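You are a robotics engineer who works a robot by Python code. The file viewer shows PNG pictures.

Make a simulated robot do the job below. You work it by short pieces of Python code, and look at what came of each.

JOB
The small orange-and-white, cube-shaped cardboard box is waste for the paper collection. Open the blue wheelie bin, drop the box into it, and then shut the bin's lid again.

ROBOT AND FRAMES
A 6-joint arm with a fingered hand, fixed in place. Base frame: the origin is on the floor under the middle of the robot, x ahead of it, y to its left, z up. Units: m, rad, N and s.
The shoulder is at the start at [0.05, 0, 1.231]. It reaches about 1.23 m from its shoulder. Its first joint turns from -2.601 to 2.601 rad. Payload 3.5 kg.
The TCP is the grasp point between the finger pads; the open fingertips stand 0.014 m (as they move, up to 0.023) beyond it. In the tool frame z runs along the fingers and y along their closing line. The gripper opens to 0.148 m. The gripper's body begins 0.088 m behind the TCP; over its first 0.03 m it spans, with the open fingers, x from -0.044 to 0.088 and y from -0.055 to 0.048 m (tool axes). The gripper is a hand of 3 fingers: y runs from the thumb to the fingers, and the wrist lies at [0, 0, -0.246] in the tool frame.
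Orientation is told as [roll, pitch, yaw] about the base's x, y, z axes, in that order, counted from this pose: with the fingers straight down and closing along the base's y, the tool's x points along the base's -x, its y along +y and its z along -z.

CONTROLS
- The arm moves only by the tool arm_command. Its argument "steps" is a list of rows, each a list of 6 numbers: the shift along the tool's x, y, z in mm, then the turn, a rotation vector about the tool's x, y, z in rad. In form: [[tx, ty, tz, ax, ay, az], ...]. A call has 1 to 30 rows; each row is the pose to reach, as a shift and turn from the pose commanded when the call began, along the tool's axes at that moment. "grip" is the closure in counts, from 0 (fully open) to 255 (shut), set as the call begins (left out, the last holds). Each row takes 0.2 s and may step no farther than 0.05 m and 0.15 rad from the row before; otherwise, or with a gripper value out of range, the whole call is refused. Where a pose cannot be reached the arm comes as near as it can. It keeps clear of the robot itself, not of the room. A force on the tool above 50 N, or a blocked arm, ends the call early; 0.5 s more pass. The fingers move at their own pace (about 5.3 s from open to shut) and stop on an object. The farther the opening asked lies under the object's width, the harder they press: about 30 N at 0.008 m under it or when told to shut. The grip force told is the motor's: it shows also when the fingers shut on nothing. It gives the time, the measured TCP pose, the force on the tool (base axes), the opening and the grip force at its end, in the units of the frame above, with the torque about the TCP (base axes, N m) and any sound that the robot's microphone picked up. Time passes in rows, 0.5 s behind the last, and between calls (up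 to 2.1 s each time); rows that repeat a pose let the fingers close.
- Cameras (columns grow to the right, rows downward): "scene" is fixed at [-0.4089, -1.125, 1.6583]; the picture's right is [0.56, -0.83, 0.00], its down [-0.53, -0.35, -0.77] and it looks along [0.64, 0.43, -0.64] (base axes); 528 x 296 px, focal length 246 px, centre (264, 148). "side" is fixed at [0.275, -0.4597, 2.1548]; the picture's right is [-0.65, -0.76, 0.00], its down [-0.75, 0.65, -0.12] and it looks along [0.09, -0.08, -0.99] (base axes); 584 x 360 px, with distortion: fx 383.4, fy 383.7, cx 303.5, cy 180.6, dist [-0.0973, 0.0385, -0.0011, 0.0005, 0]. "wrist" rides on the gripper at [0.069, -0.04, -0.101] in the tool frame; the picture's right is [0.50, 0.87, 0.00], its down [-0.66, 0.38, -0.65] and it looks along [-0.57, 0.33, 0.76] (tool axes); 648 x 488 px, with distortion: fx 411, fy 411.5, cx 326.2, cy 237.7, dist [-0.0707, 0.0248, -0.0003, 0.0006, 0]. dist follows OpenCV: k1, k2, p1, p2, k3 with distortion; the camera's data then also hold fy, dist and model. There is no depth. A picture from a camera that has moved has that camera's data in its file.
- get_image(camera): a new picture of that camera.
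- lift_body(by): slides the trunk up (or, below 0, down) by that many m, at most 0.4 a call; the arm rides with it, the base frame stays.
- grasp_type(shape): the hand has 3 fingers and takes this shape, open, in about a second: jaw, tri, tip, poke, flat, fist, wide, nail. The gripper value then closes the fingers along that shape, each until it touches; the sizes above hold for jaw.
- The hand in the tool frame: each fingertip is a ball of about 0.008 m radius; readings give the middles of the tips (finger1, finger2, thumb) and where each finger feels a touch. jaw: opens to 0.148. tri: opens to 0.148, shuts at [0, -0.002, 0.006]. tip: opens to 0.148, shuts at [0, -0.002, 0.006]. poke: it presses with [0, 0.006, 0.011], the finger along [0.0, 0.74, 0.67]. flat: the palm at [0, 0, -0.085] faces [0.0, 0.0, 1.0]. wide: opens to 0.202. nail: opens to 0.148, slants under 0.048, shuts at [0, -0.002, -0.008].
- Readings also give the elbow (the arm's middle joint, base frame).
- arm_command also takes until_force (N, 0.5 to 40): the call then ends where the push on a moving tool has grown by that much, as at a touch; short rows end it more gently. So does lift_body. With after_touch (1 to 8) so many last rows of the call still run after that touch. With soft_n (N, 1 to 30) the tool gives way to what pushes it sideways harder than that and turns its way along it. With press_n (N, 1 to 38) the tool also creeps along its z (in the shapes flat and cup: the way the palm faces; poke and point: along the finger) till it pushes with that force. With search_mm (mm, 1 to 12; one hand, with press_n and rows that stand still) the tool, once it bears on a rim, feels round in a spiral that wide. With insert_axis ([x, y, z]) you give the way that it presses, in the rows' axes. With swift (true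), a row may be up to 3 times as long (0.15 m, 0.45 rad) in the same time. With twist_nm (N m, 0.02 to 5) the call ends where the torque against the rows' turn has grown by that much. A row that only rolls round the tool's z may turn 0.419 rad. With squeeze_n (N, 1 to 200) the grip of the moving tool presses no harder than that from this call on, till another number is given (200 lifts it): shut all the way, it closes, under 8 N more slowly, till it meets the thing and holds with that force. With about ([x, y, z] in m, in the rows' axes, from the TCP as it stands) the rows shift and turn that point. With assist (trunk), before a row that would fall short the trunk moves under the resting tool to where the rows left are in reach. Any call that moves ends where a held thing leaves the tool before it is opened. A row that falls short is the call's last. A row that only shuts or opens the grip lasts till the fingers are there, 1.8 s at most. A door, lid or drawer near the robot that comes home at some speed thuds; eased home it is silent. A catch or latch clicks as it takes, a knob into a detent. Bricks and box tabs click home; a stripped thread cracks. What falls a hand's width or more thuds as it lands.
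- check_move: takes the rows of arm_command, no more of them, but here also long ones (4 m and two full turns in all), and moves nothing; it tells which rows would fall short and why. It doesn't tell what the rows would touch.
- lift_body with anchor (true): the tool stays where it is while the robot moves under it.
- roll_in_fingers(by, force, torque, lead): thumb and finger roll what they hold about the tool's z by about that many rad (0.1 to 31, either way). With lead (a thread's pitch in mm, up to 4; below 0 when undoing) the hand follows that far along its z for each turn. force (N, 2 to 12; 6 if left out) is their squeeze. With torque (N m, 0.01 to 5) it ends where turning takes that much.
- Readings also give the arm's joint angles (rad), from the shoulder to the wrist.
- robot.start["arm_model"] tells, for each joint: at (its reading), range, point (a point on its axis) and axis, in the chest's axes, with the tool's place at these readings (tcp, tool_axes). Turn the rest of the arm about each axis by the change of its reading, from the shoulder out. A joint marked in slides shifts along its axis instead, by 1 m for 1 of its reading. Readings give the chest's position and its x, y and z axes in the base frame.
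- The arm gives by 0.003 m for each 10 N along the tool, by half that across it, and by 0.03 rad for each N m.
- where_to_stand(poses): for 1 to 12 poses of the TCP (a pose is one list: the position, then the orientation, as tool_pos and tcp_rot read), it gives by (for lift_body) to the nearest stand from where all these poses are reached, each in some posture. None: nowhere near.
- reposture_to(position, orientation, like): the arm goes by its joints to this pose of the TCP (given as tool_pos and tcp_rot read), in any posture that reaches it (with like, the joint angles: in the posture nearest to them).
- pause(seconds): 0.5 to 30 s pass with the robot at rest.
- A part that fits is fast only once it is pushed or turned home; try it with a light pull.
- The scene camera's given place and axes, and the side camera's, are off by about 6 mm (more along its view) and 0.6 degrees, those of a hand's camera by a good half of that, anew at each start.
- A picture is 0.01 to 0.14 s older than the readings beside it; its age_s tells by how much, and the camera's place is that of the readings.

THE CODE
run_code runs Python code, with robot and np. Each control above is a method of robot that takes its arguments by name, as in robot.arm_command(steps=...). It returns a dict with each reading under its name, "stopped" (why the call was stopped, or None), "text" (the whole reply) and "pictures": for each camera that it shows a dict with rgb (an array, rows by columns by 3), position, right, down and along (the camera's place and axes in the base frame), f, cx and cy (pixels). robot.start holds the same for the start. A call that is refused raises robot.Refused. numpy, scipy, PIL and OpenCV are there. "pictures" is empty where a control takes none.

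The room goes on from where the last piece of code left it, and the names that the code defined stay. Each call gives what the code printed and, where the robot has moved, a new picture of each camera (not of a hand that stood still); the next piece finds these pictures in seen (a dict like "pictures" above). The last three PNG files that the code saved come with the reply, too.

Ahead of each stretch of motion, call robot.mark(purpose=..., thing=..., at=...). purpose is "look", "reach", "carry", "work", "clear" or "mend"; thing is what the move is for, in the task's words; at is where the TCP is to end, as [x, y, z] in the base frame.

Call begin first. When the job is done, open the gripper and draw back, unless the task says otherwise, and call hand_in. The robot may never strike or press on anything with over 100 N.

Request:
begin()

```text
The code runs in /workdir/runs/start0.
time_s: 0.0
tool_pos: [0.8756, -0.1097, 0.9851]
tcp_rot: [-0.003, -0.001, 0.0]
wrist_force: [-0.5, -0.4, -0.2]
torque: [-0.06, 0.02, 0.02]
opening: 0.1479
grip_force: 0.1
shape: jaw
fingertips: [[0.0711, 0.041, 0.0067], [-0.0711, 0.0406, 0.0053], [-0.0003, -0.0819, 0.0061]]
joint angles: [0.133, 0.0, 0.192, 0.202, -0.002, -1.571, -1.702]
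elbow: [0.7739, -0.0976, 1.2324]
trunk travel left (down, up): [-0.746, 0.224]
chest position: [0.0002, 0.0004, 1.2305]
chest axes: [[1.0, 0.0, 0.0], [0.0, 1.0, 0.0], [0.0, 0.0, 1.0]]
at 0 s; pictures: scene, wrist, side
```

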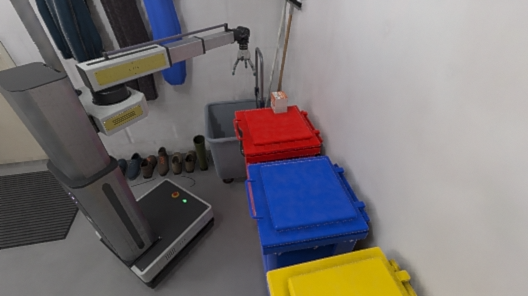

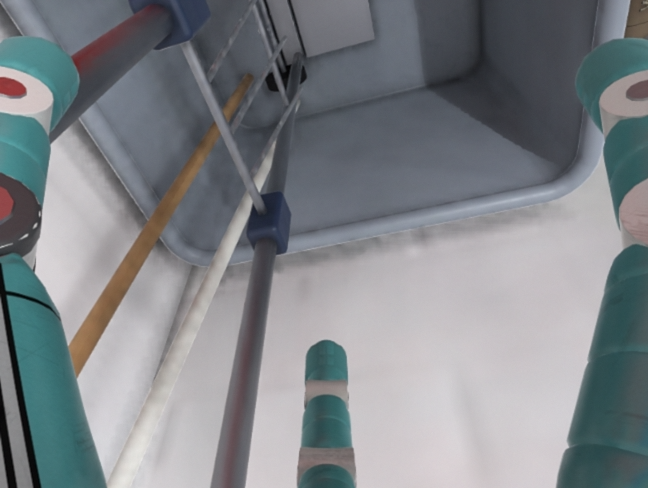

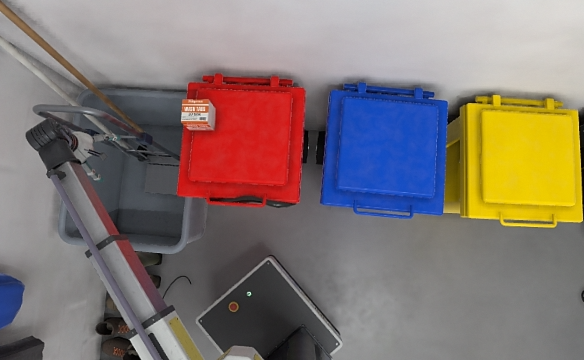

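```python
import numpy as np, cv2
from PIL import Image
s=robot.start
for k,v in s.items():
    if k!='pictures': print(k, v)
for k,p in s['pictures'].items():
    print(k,{a:(b if a!='rgb' else b.shape) for a,b in p.items()})
def save(p,name,box=None,sc=3):
    im=Image.fromarray(p['rgb'])
    if box: im=im.crop(box)
    im=im.resize((im.width*sc,im.height*sc),Image.BICUBIC); im.save(name)
save(s['pictures']['scene'],'scene.png',sc=3)
save(s['pictures']['side'],'side.png',sc=3)
```

```text
stopped None
text time_s: 0.0
tool_pos: [0.8756, -0.1097, 0.9851]
tcp_rot: [-0.003, -0.001, 0.0]
wrist_force: [-0.5, -0.4, -0.2]
torque: [-0.06, 0.02, 0.02]
opening: 0.1479
grip_force: 0.1
shape: jaw
fingertips: [[0.0711, 0.041, 0.0067], [-0.0711, 0.0406, 0.0053], [-0.0003, -0.0819, 0.0061]]
joint angles: [0.133, 0.0, 0.192, 0.202, -0.002, -1.571, -1.702]
elbow: [0.7739, -0.0976, 1.2324]
trunk travel left (down, up): [-0.746, 0.224]
chest position: [0.0002, 0.0004, 1.2305]
chest axes: [[1.0, 0.0, 0.0], [0.0, 1.0, 0.0], [0.0, 0.0, 1.0]]
time_s 0.0
tool_pos [0.8756, -0.1097, 0.9851]
tcp_rot [-0.003, -0.001, 0.0]
wrist_force [-0.5, -0.4, -0.2]
torque [-0.06, 0.02, 0.02]
opening 0.1479
grip_force 0.1
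shape jaw
fingertips [[0.0711, 0.041, 0.0067], [-0.0711, 0.0406, 0.0053], [-0.0003, -0.0819, 0.0061]]
joint angles [0.133, 0.0, 0.192, 0.202, -0.002, -1.571, -1.702]
elbow [0.7739, -0.0976, 1.2324]
trunk travel left (down, up) [-0.746, 0.224]
chest position [0.0002, 0.0004, 1.2305]
chest axes [[1.0, 0.0, 0.0], [0.0, 1.0, 0.0], [0.0, 0.0, 1.0]]
arm_model {'at': [0.13195, 0.0, 0.19181, 0.20176, -0.00122, -1.57027, -1.70239], 'range': [[-2.56563, 2.56563], [0.0, 0.0], [0.0, 0.27925], [0.0, 0.27925], [-2.86234, 2.86234], [-2.00713, 2.00713], [-3.00197, 3.00197]], 'point': [[0.05, 0.0, -0.1099], [0.05, 0.0, 0.0001], [0.5574, -0.0673, 0.0001], [0.7771, -0.0965, 0.0001], [0.7771, -0.0965, 0.0001], [0.8763, -0.1096, 0.0001], [0.8763, -0.1097, -0.0649]], 'axis': [[0.0, 0.0, -1.0], [0.0, 0.0, 0.0], [0.9913, -0.1315, 0.0], [0.9913, -0.1315, 0.0], [0.9913, -0.1315, 0.0], [-0.1315, -0.9913, 0.0012], [0.0004, -0.0013, -1.0]], 'slides': [False, False, True, True, False, False, False], 'tcp': [0.8764, -0.11, -0.2456], 'tool_axes': [[-1.0, 0.0002, -0.0004], [0.0002, 1.0, -0.0013], [0.0004, -0.0013, -1.0]]}
scene {'position': array([-0.4089, -1.125 ,  1.6583]), 'right': array([ 0.5565, -0.8308,  0.    ]), 'down': array([-0.5297, -0.3548, -0.7705]), 'along': array([ 0.6401,  0.4288, -0.6375]), 'f': 246.4, 'cx': 264.0, 'cy': 148.0, 'age_s': 0.101, 'rgb': (296, 528, 3)}
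wrist {'position': array([ 0.8079, -0.149 ,  1.088 ]), 'right': array([-0.5008,  0.8655, -0.0024]), 'down': array([0.6548, 0.3807, 0.6528]), 'along': array([ 0.566 ,  0.3254, -0.7575]), 'f': 411.0, 'cx': 326.2, 'cy': 237.7, 'fy': 411.5, 'dist': array([-0.0707,  0.0248, -0.0003,  0.0006,  0.    ]), 'model': 'radial', 'age_s': 0.102, 'rgb': (488, 648, 3)}
side {'position': array([ 0.275 , -0.4597,  2.1548]), 'right': array([-0.6506, -0.7594,  0.    ]), 'down': array([-0.7543,  0.6462, -0.1155]), 'along': array([ 0.0877, -0.0752, -0.9933]), 'f': 383.4, 'cx': 303.5, 'cy': 180.6, 'fy': 383.7, 'dist': array([-0.0973,  0.0385, -0.0011,  0.0005,  0.    ]), 'model': 'radial', 'age_s': 0.115, 'rgb': (360, 584, 3)}
at 0 s; pictures: scene.png, side.png
```

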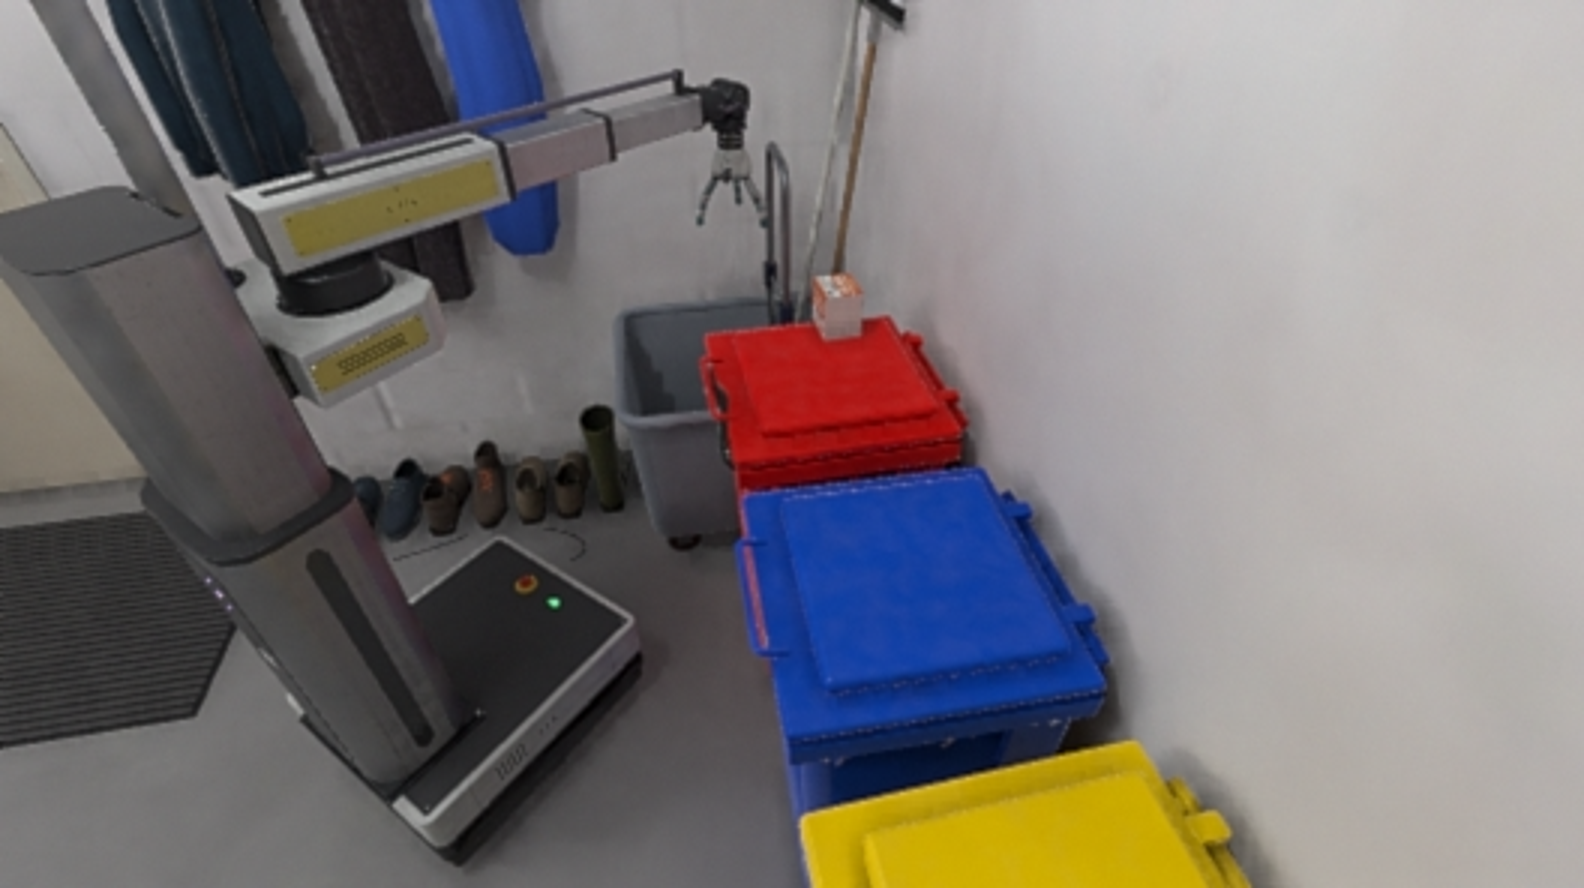

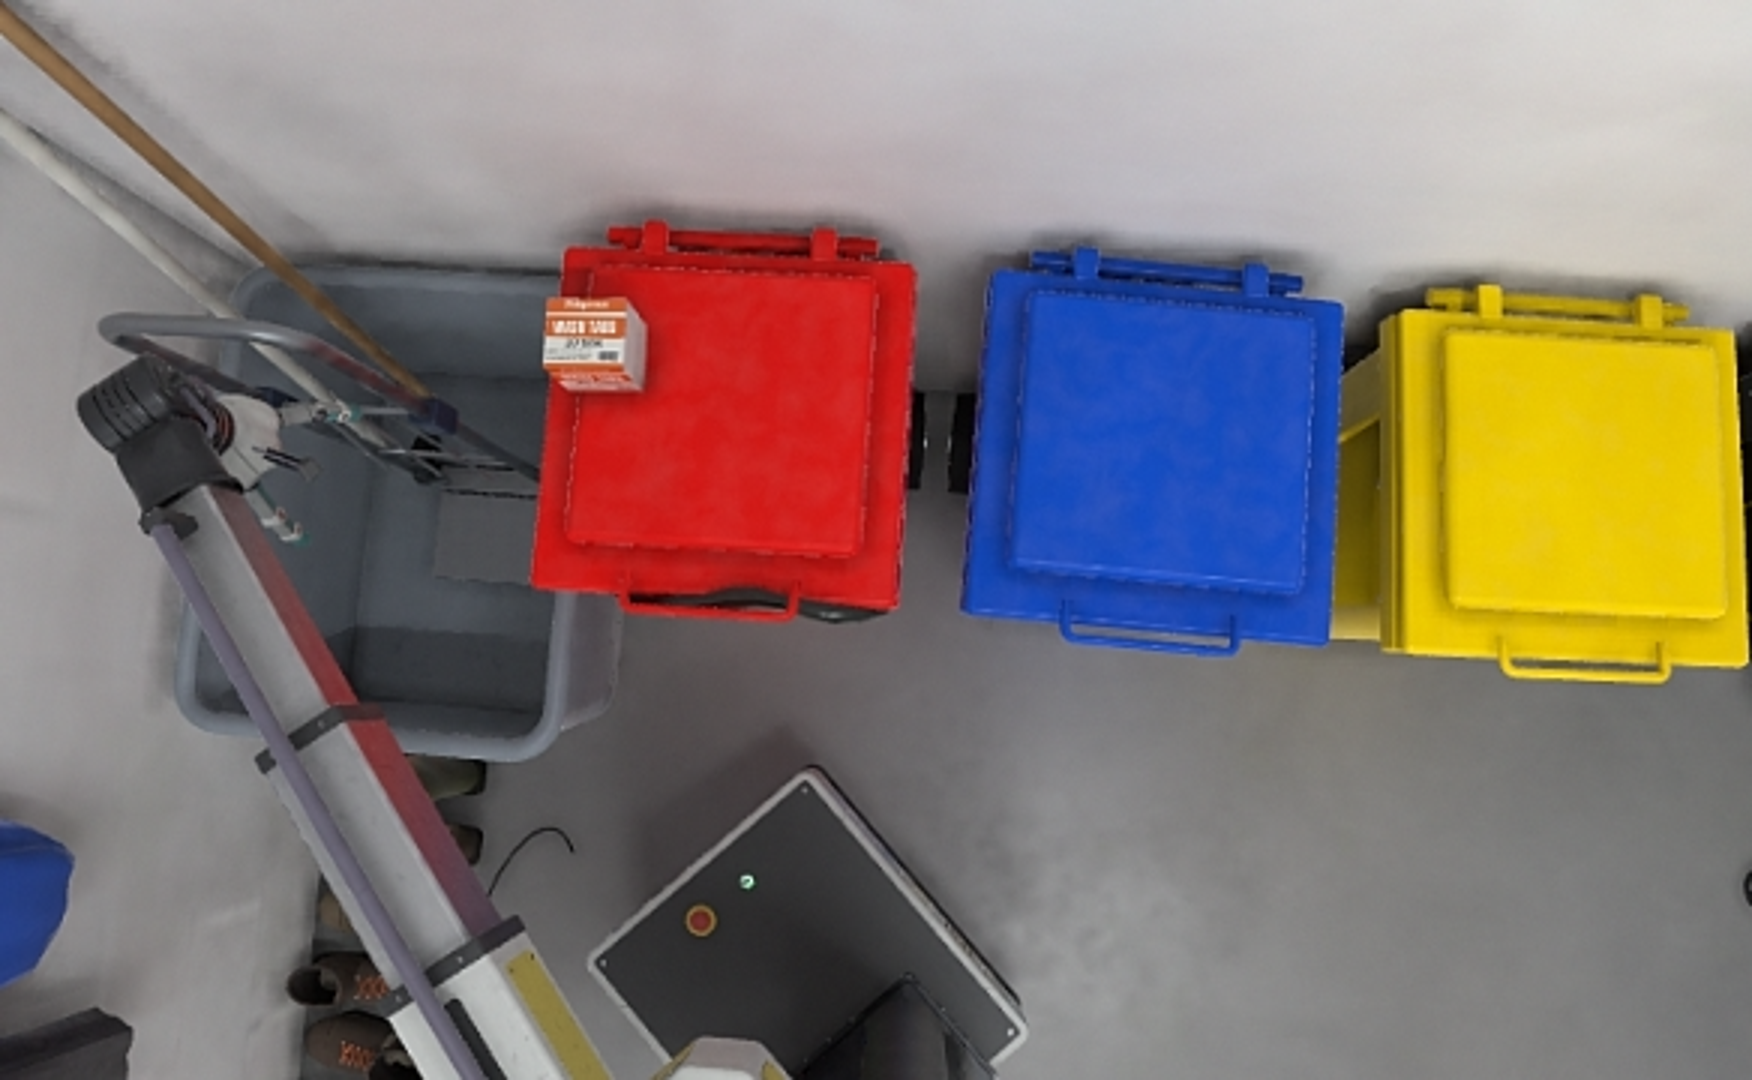

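```python
def avg(cam,n=6):
    ps=[robot.get_image(camera=cam)['pictures'][cam] for i in range(n)]
    p=dict(ps[-1]); p['rgb']=np.clip(np.mean([q['rgb'].astype(float) for q in ps],0)+.5,0,255).astype(np.uint8); return p
SC=avg('scene'); SD=avg('side')
from PIL import ImageDraw
def crop(p,name,box,sc=8,pts=None,grid=10,gamma=1.0):
    a=p['rgb']
    if gamma!=1: a=(255*(a/255.)**gamma).astype(np.uint8)
    im=Image.fromarray(a).crop(box)
    im=im.resize((im.width*sc,im.height*sc),Image.BICUBIC)
    d=ImageDraw.Draw(im)
    if grid:
        for x in range((box[0]//grid+1)*grid,box[2],grid):
            X=(x-box[0]+.5)*sc; d.line([X,0,X,8],fill='white'); d.text((X+2,8),str(x),fill='white')
        for y in range((box[1]//grid+1)*grid,box[3],grid):
            Y=(y-box[1]+.5)*sc; d.line([0,Y,8,Y],fill='white'); d.text((10,Y-4),str(y),fill='white')
    if pts is not None:
        for u,v in pts:
            X=(u-box[0]+.5)*sc;Y=(v-box[1]+.5)*sc; d.ellipse([X-2,Y-2,X+2,Y+2],fill=(0,255,0))
    im.save(name)
crop(SC,'a.png',(235,140,385,270),sc=8,gamma=.8)
crop(SD,'b.png',(305,70,465,230),sc=7,gamma=.8)
```

```text
at 0 s; pictures: a.png, b.png
```

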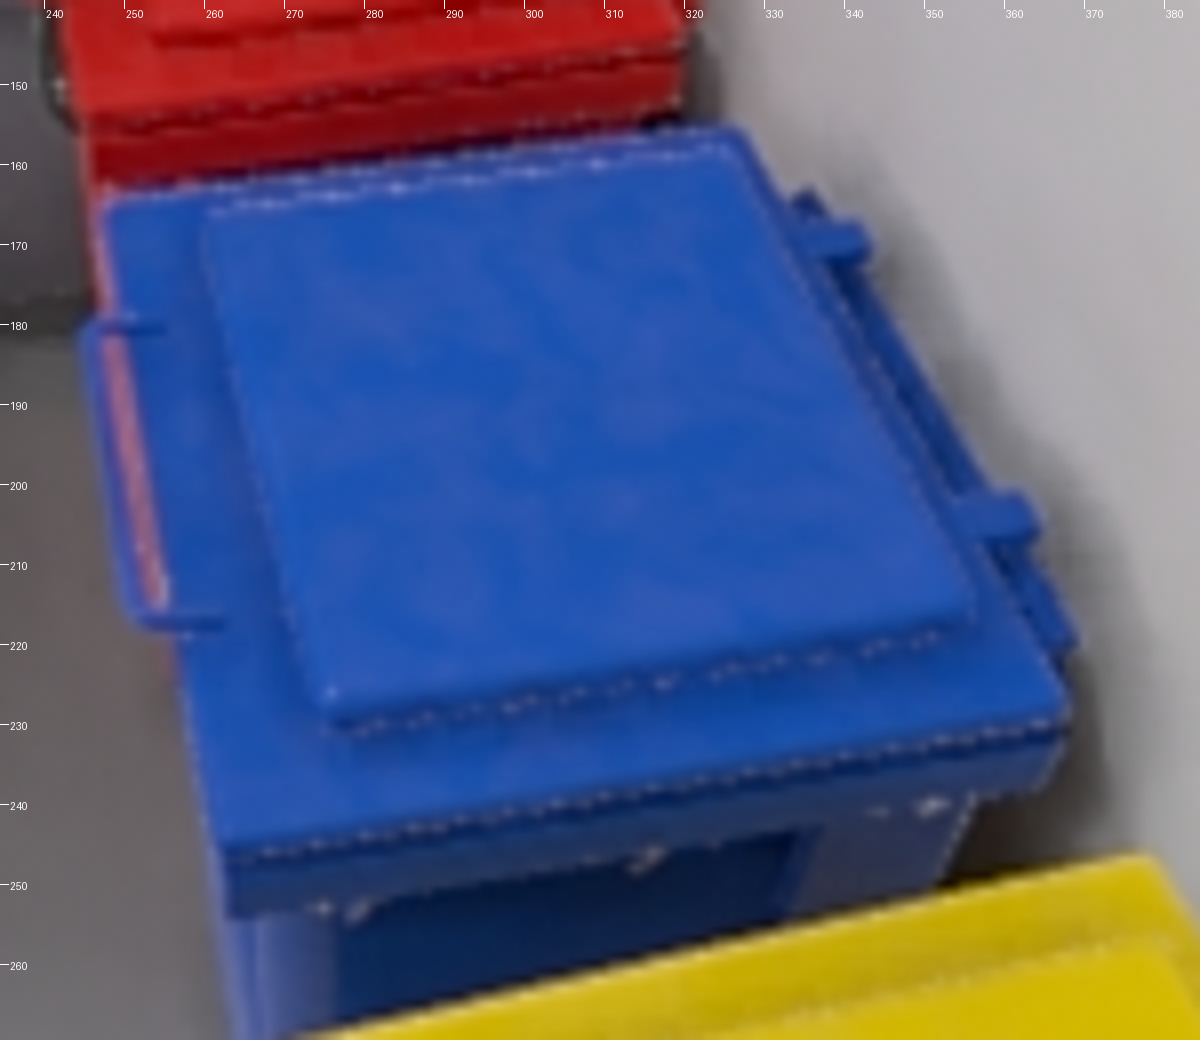

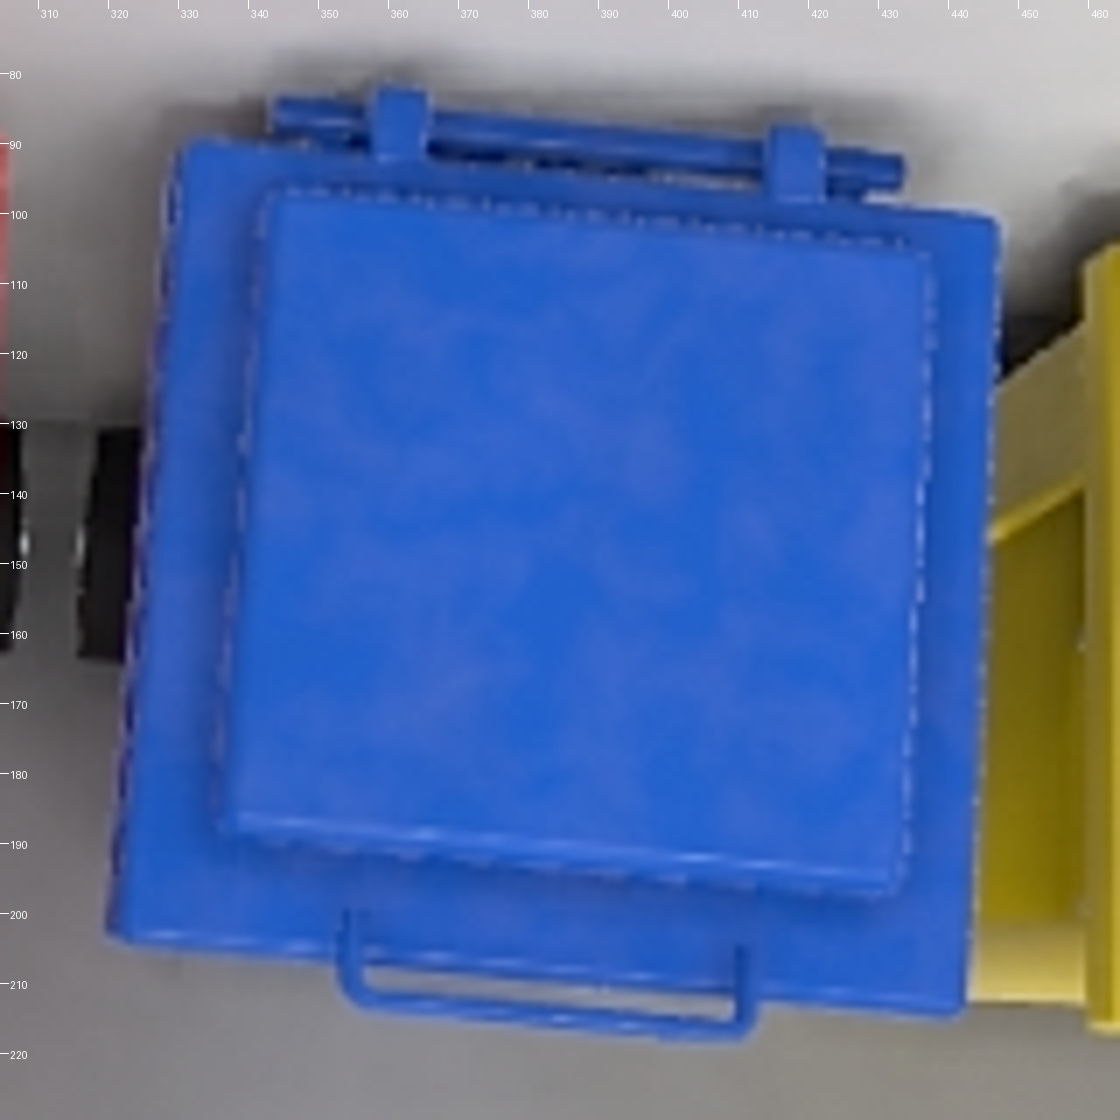

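```python
def ray(p,uv):
    K=np.array([[p['f'],0,p['cx']],[0,p.get('fy',p['f']),p['cy']],[0,0,1.]])
    d=p.get('dist',None)
    n=cv2.undistortPoints(np.array([[uv]],float),K,None if d is None else np.array(d,float))[0,0]
    r=n[0]*np.array(p['right'])+n[1]*np.array(p['down'])+np.array(p['along'])
    return np.array(p['position'],float),r/np.linalg.norm(r)
def proj(p,X):
    X=np.atleast_2d(np.array(X,float))-p['position']
    c=np.stack([X@p['right'],X@p['down'],X@p['along']],1)
    K=np.array([[p['f'],0,p['cx']],[0,p.get('fy',p['f']),p['cy']],[0,0,1.]])
    d=p.get('dist',np.zeros(5))
    return cv2.projectPoints(c,np.zeros(3),np.zeros(3),K,np.array(d,float))[0][:,0]
def tri(*obs):
    A=np.zeros((3,3));b=np.zeros(3);R=[]
    for p,uv in obs:
        o,r=ray(p,uv);M=np.eye(3)-np.outer(r,r);A+=M;b+=M@o;R.append((o,M))
    X=np.linalg.solve(A,b)
    return X,[float(np.linalg.norm(M@(X-o))) for o,M in R]
def onz(p,uv,z):
    o,r=ray(p,uv); return o+r*(z-o[2])/r[2]
np.set_printoptions(precision=4,suppress=True)
P={'FL':((247.5,164),(320.5,203.5)),'FR':((261.5,245),(442,214.5)),'BR':((367.5,227.5),(447,101)),'BL':((327,155.5),(330.5,89.5)),
'hL':((245.3,180.3),(354.5,211.5)),'hR':((251.5,216.5),(411,216.8)),
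'barL':((335,164.5),(343.5,86)),'barR':((367,219.5),(433.5,94)),
'kL':((340,169),(361.7,86)),'kR':((361,203.5),(418.3,91.5)),
'tFR':((274.5,227.5),(432,195)),'tBR':((355,215),(436.5,106)),'tFL':((260.5,166.5),(337.5,186.5)),'tBL':((325,158.5),(343,97.5))}
W={}
for k,(a,b) in P.items():
    X,e=tri((SC,a),(SD,b)); W[k]=X; print(k,X,np.round(e,4))
crop(SC,'a.png',(225,80,335,170),sc=11,gamma=.8)
crop(SD,'b.png',(165,80,245,150),sc=14,gamma=.8)
```

```text
FL [ 0.2937 -0.5545  0.8083] [0.0002 0.0002]
FR [-0.02   -0.8558  0.8025] [0.002 0.002]
BR [ 0.2735 -1.1591  0.7987] [0.0006 0.0006]
BL [ 0.5864 -0.8575  0.7994] [0.0005 0.0005]
hL [ 0.1928 -0.6224  0.8209] [0.0035 0.0035]
hR [ 0.0499 -0.7609  0.8209] [0.0028 0.0028]
barL [ 0.5711 -0.9117  0.7745] [0.0012 0.0012]
barR [ 0.3264 -1.1478  0.7789] [0.0012 0.0012]
kL [ 0.5207 -0.9521  0.8053] [0.0004 0.0004]
kR [ 0.3704 -1.101   0.8028] [0.0013 0.0013]
tFR [ 0.0573 -0.8661  0.826 ] [0.0044 0.0044]
tBR [ 0.2841 -1.1016  0.8238] [0.0022 0.0022]
tFL [ 0.2978 -0.6342  0.8311] [0.0025 0.0025]
tBL [ 0.5292 -0.8654  0.8246] [0.0013 0.0013]
at 0 s; pictures: a.png, b.png
```

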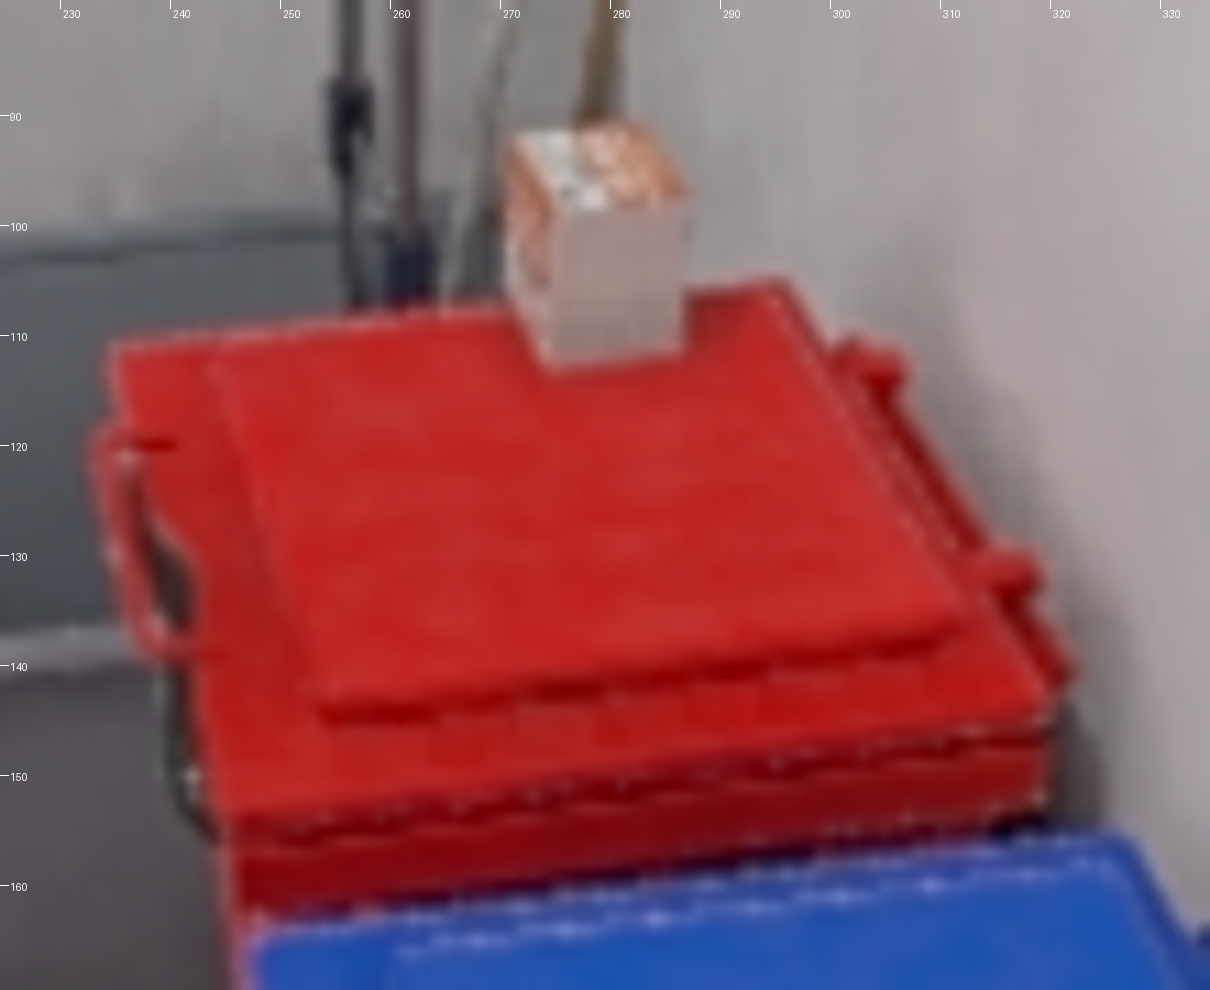

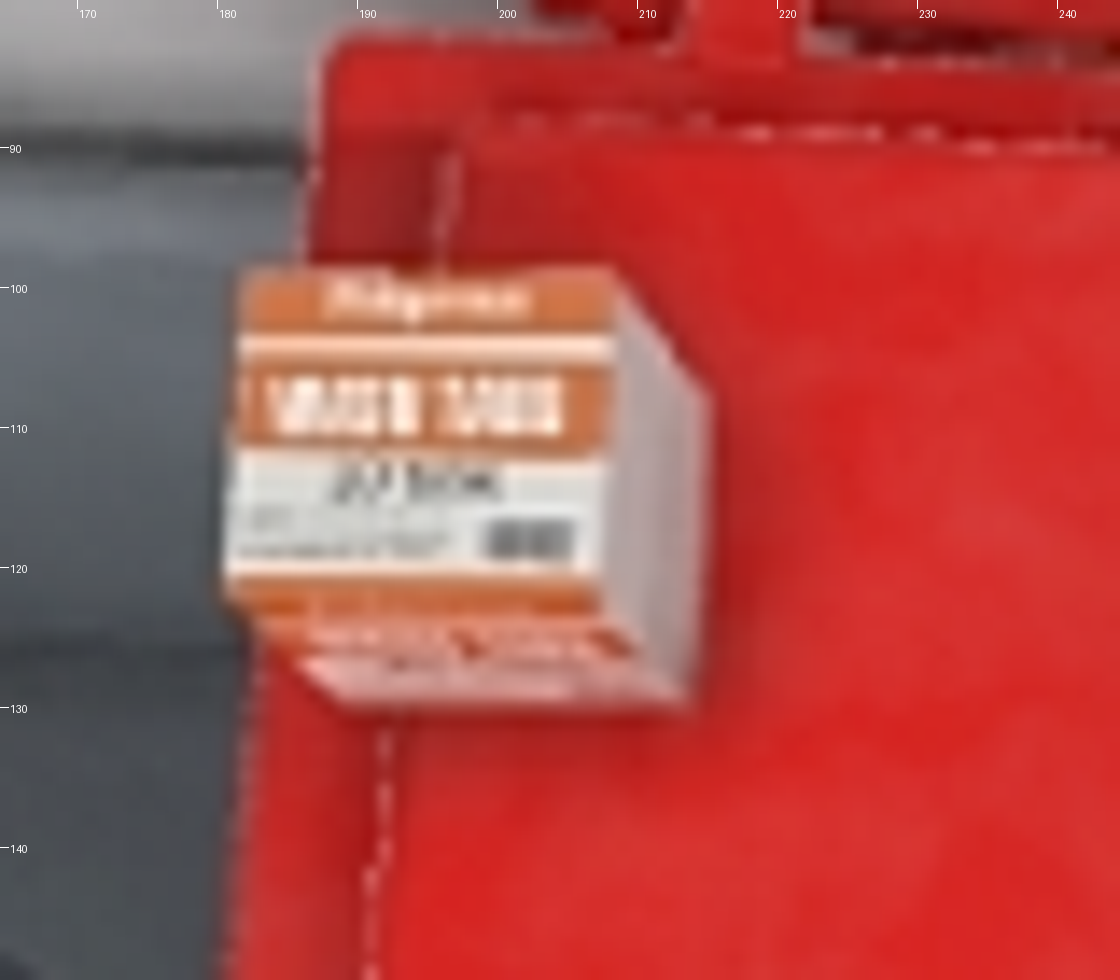

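```python
P2={'bx_tFL':((270.3,91.7),(180.3,122.3)),'bx_tFR':((274.7,98.7),(207.3,122.7)),'bx_tBR':((287.3,97.3),(208.5,98.5)),'bx_tBL':((282.3,90.3),(181.5,98.7)),
'bx_bFR':((274.3,113),(214,130)),'bx_bBR':((286.7,111.7),(215.2,107.7)),'bx_bFL':((270.3,106.5),(188.7,129.7)),
'rFL':((234.5,111),(177,195)),'rFR':((244.5,153.5),(299,202.5)),'rBR':((320,143.5),(305,87.5)),'rBL':((295.5,104.7),(188,82)),
'trolleyTop':((257.5,48.5),(35,109)),}
for k,(a,b) in P2.items():
    X,e=tri((SC,a),(SD,b)); W[k]=X; print(k,X,np.round(e,4))
u=(W['FL']-W['FR']+W['BL']-W['BR']); u[2]=0;u/=np.linalg.norm(u)   # along hinge, to left (toward red)
n=np.array([u[1],-u[0],0])  # toward wall
print(u,n,np.degrees(np.arctan2(n[1],n[0])))
O=(W['barL']+W['barR'])/2; O[2]=0
for k,X in W.items(): print(k, np.array([(X-O)@u,(X-O)@n,X[2]]))
print('shoulder',(np.array([.05,0,0])-O)@u,(np.array([.05,0,0])-O)@n)
X=onz(SD,(312,129.5),0);print('wall',X,(X-O)@u,(X-O)@n)
crop(SC,'a.png',(205,10,315,120),sc=10,gamma=.8)
crop(SD,'b.png',(10,80,170,210),sc=8,gamma=.8)
```

```text
bx_tFL [ 0.7899 -0.3697  0.9449] [0.0001 0.0001]
bx_tFR [ 0.7318 -0.4372  0.9419] [0.0009 0.0009]
bx_tBR [ 0.7935 -0.4905  0.9401] [0.0002 0.0002]
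bx_tBL [ 0.8508 -0.4216  0.9438] [0.0006 0.0006]
bx_bFR [ 0.7332 -0.4367  0.8412] [0.0008 0.0008]
bx_bBR [ 0.7954 -0.4909  0.8376] [0.0008 0.0008]
bx_bFL [ 0.7951 -0.3681  0.836 ] [0.0002 0.0002]
rFL [ 0.6449 -0.1873  0.8166] [0.0006 0.0006]
rFR [ 0.3445 -0.4985  0.8147] [0.0008 0.0008]
rBR [ 0.6506 -0.7887  0.8075] [0.0001 0.0001]
rBL [ 0.949  -0.4754  0.8108] [0.0002 0.0002]
trolleyTop [ 1.0661 -0.0722  1.0818] [0.0074 0.0074]
[0.7206 0.6934 0.    ] [ 0.6934 -0.7206  0.    ] -46.1030400930279
FL [ 0.2178 -0.45    0.8083]
FR [-0.2172 -0.4504  0.8025]
BR [-0.216  -0.0283  0.7987]
BL [ 0.2186 -0.0287  0.7994]
hL [ 0.098  -0.471   0.8209]
hR [-0.101  -0.4703  0.8209]
barL [ 0.17   -0.0002  0.7745]
barR [-0.17    0.0002  0.7789]
kL [ 0.1057 -0.0061  0.8053]
kR [-0.1058 -0.003   0.8028]
tFR [-0.1686 -0.3893  0.826 ]
tBR [-0.1684 -0.0624  0.8238]
tFL [ 0.1654 -0.3897  0.8311]
tBL [ 0.172  -0.0627  0.8246]
bx_tFL [ 0.7035 -0.2392  0.9449]
bx_tFR [ 0.6148 -0.2308  0.9419]
bx_tBR [ 0.6224 -0.1496  0.9401]
bx_tBL [ 0.7114 -0.1595  0.9438]
bx_bFR [ 0.6162 -0.2301  0.8412]
bx_bBR [ 0.6234 -0.148   0.8376]
bx_bFL [ 0.7084 -0.2367  0.836 ]
rFL [ 0.7254 -0.4711  0.8166]
rFR [ 0.2932 -0.4551  0.8147]
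rBR [ 0.3126 -0.0338  0.8075]
rBL [ 0.7448 -0.0526  0.8108]
trolleyTop [ 1.1088 -0.262   1.0818]
shoulder 0.42665606492918845 -1.0185347457184675
wall [ 0.6581 -0.8524  0.    ] 0.2737905179979247 0.01732247871917136
at 0 s; pictures: a.png, b.png
```

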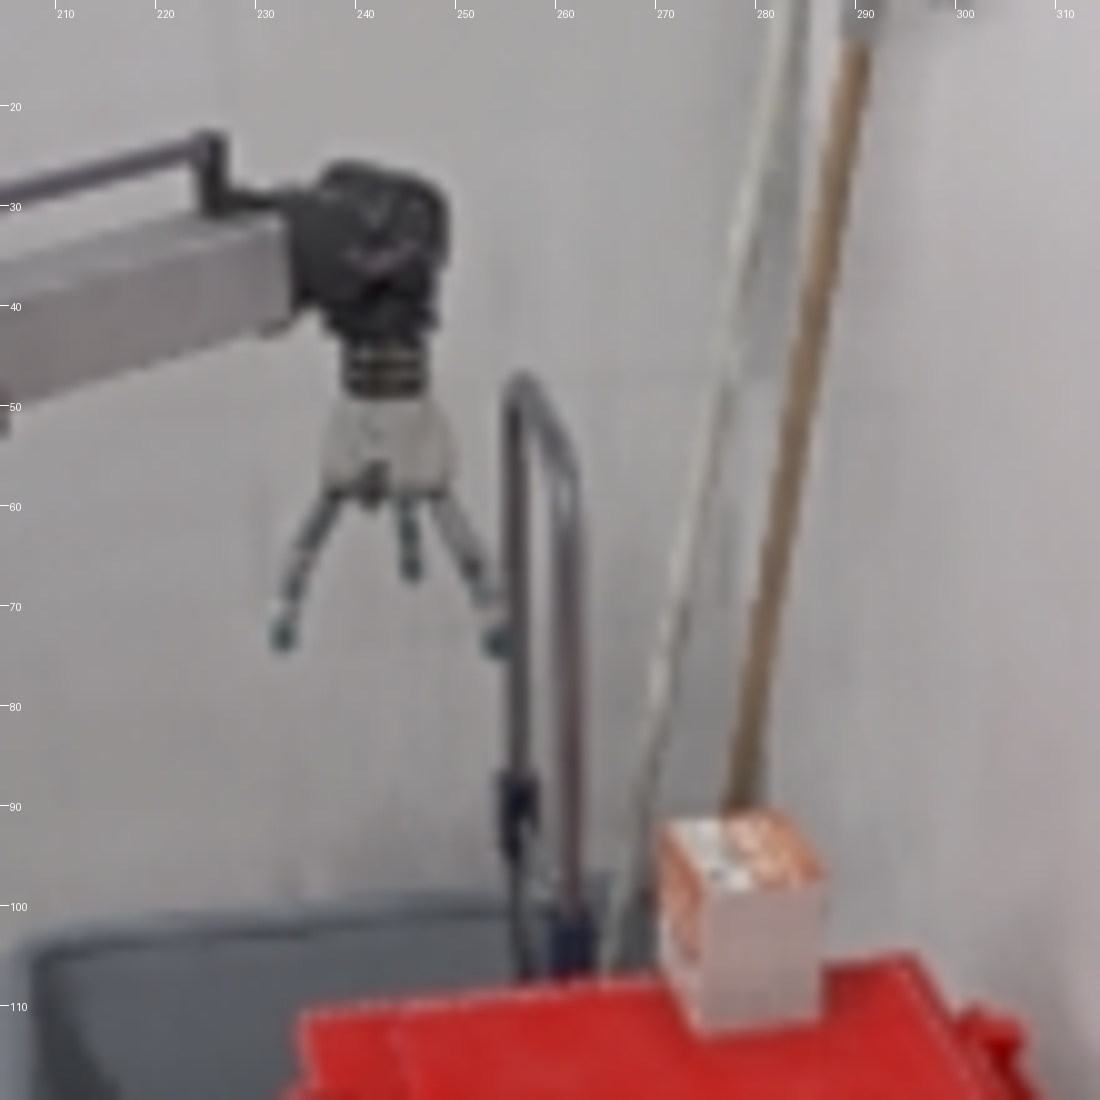

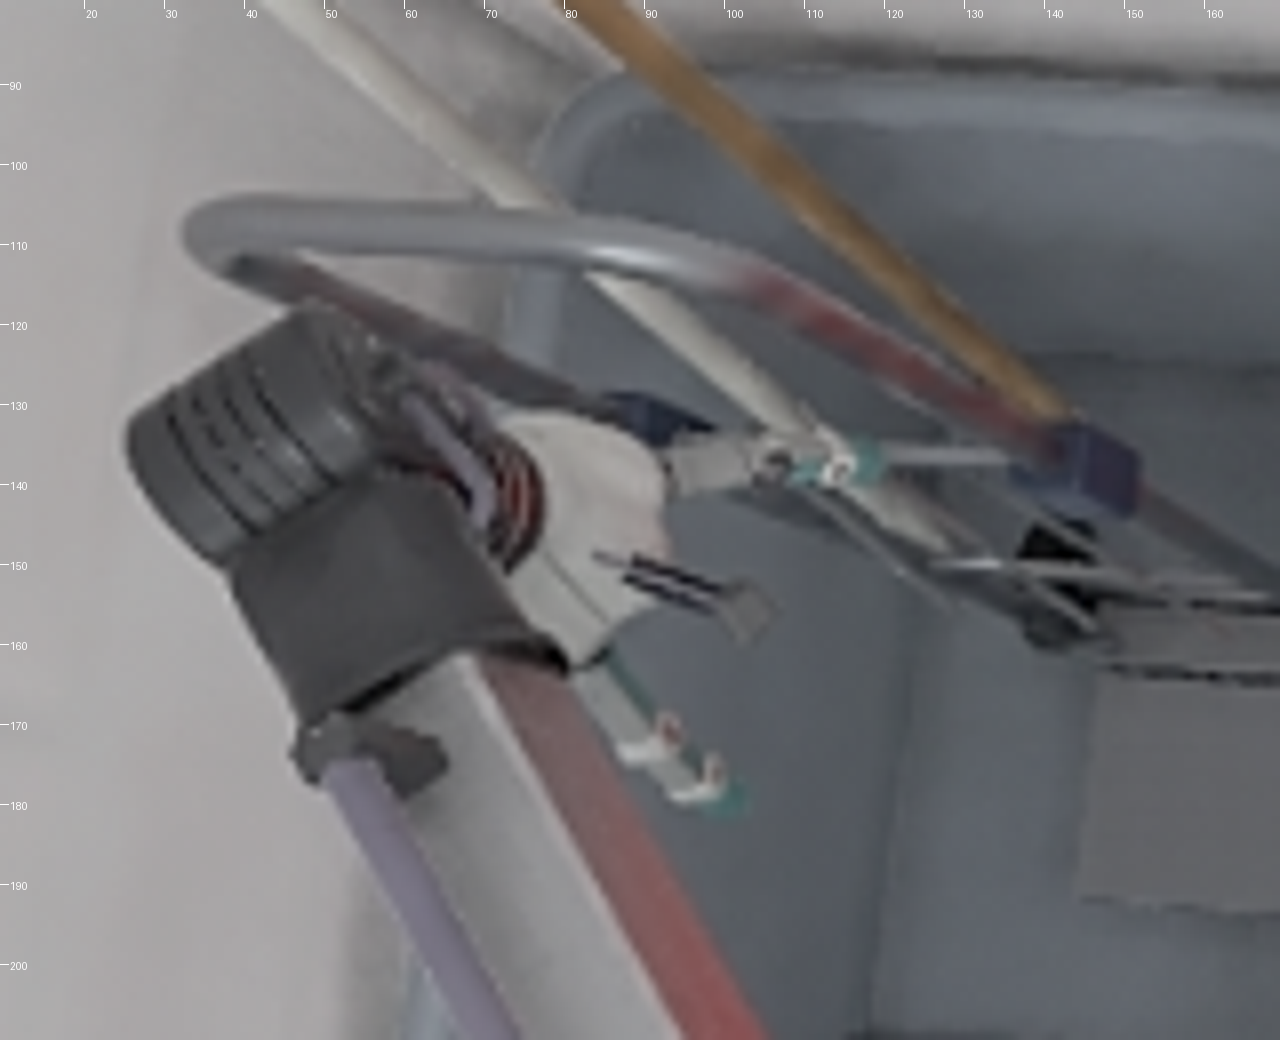

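```python
for dz in (20,50,100,200,400,-100,-200):
    r=robot.check_move(steps=[[0,0,dz,0,0,0]]); print(dz,r['text'])
crop(SD,'a.png',(280,65,370,175),sc=10,gamma=.6)
crop(SD,'b.png',(420,75,584,175),sc=8,gamma=.6)
crop(SC,'c.png',(320,150,440,296),sc=8,gamma=.6)
```

```text
20 would fall short: row 1 (row 1: the arm can't take that pose from this posture; short by 0.02 m and 0.0 rad; no clear posture reaches the last pose from here; with assist the robot looks for a place from which the rows are in reach)
fingertips at the last pose, as now bent (base frame): [[0.805, -0.069, 0.959], [0.947, -0.069, 0.959], [0.876, -0.192, 0.96]]
50 would fall short: row 1 (row 1: the arm can't take that pose from this posture; short by 0.049 m and 0.0 rad; the last pose is in reach with the trunk moved by -0.05 m; with assist the robot looks for a place from which the rows are in reach)
fingertips at the last pose, as now bent (base frame): [[0.805, -0.069, 0.929], [0.947, -0.069, 0.929], [0.876, -0.192, 0.93]]
100 would fall short: row 1 (row 1: the arm can't take that pose from this posture; short by 0.099 m and 0.0 rad; the last pose is in reach with the trunk moved by -0.1 m; with assist the robot looks for a place from which the rows are in reach)
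fingertips at the last pose, as now bent (base frame): [[0.805, -0.069, 0.879], [0.947, -0.069, 0.879], [0.876, -0.192, 0.88]]
200 would fall short: row 1 (row 1: the arm can't take that pose from this posture; short by 0.199 m and 0.0 rad; the last pose is in reach with the trunk moved by -0.2 m; with assist the robot looks for a place from which the rows are in reach)
fingertips at the last pose, as now bent (base frame): [[0.805, -0.069, 0.779], [0.947, -0.069, 0.779], [0.876, -0.192, 0.78]]
400 would fall short: row 1 (row 1: the arm can't take that pose from this posture; short by 0.399 m and 0.0 rad; the last pose is in reach with the trunk moved by -0.4 m; with assist the robot looks for a place from which the rows are in reach)
fingertips at the last pose, as now bent (base frame): [[0.806, -0.069, 0.579], [0.948, -0.069, 0.579], [0.877, -0.192, 0.58]]
-100 would fall short: row 1 (row 1: the arm can't take that pose from this posture; short by 0.101 m and 0.0 rad; the last pose is in reach with the trunk moved by 0.1 m; with assist the robot looks for a place from which the rows are in reach)
fingertips at the last pose, as now bent (base frame): [[0.805, -0.069, 1.079], [0.947, -0.069, 1.079], [0.876, -0.192, 1.08]]
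-200 would fall short: row 1 (row 1: the arm can't take that pose from this posture; short by 0.201 m and 0.0 rad; the last pose is in reach with the trunk moved by 0.2 m; with assist the robot looks for a place from which the rows are in reach)
fingertips at the last pose, as now bent (base frame): [[0.805, -0.069, 1.179], [0.947, -0.069, 1.179], [0.876, -0.192, 1.18]]
at 0 s; pictures: scene, wrist, side, a.png, b.png, c.png
```

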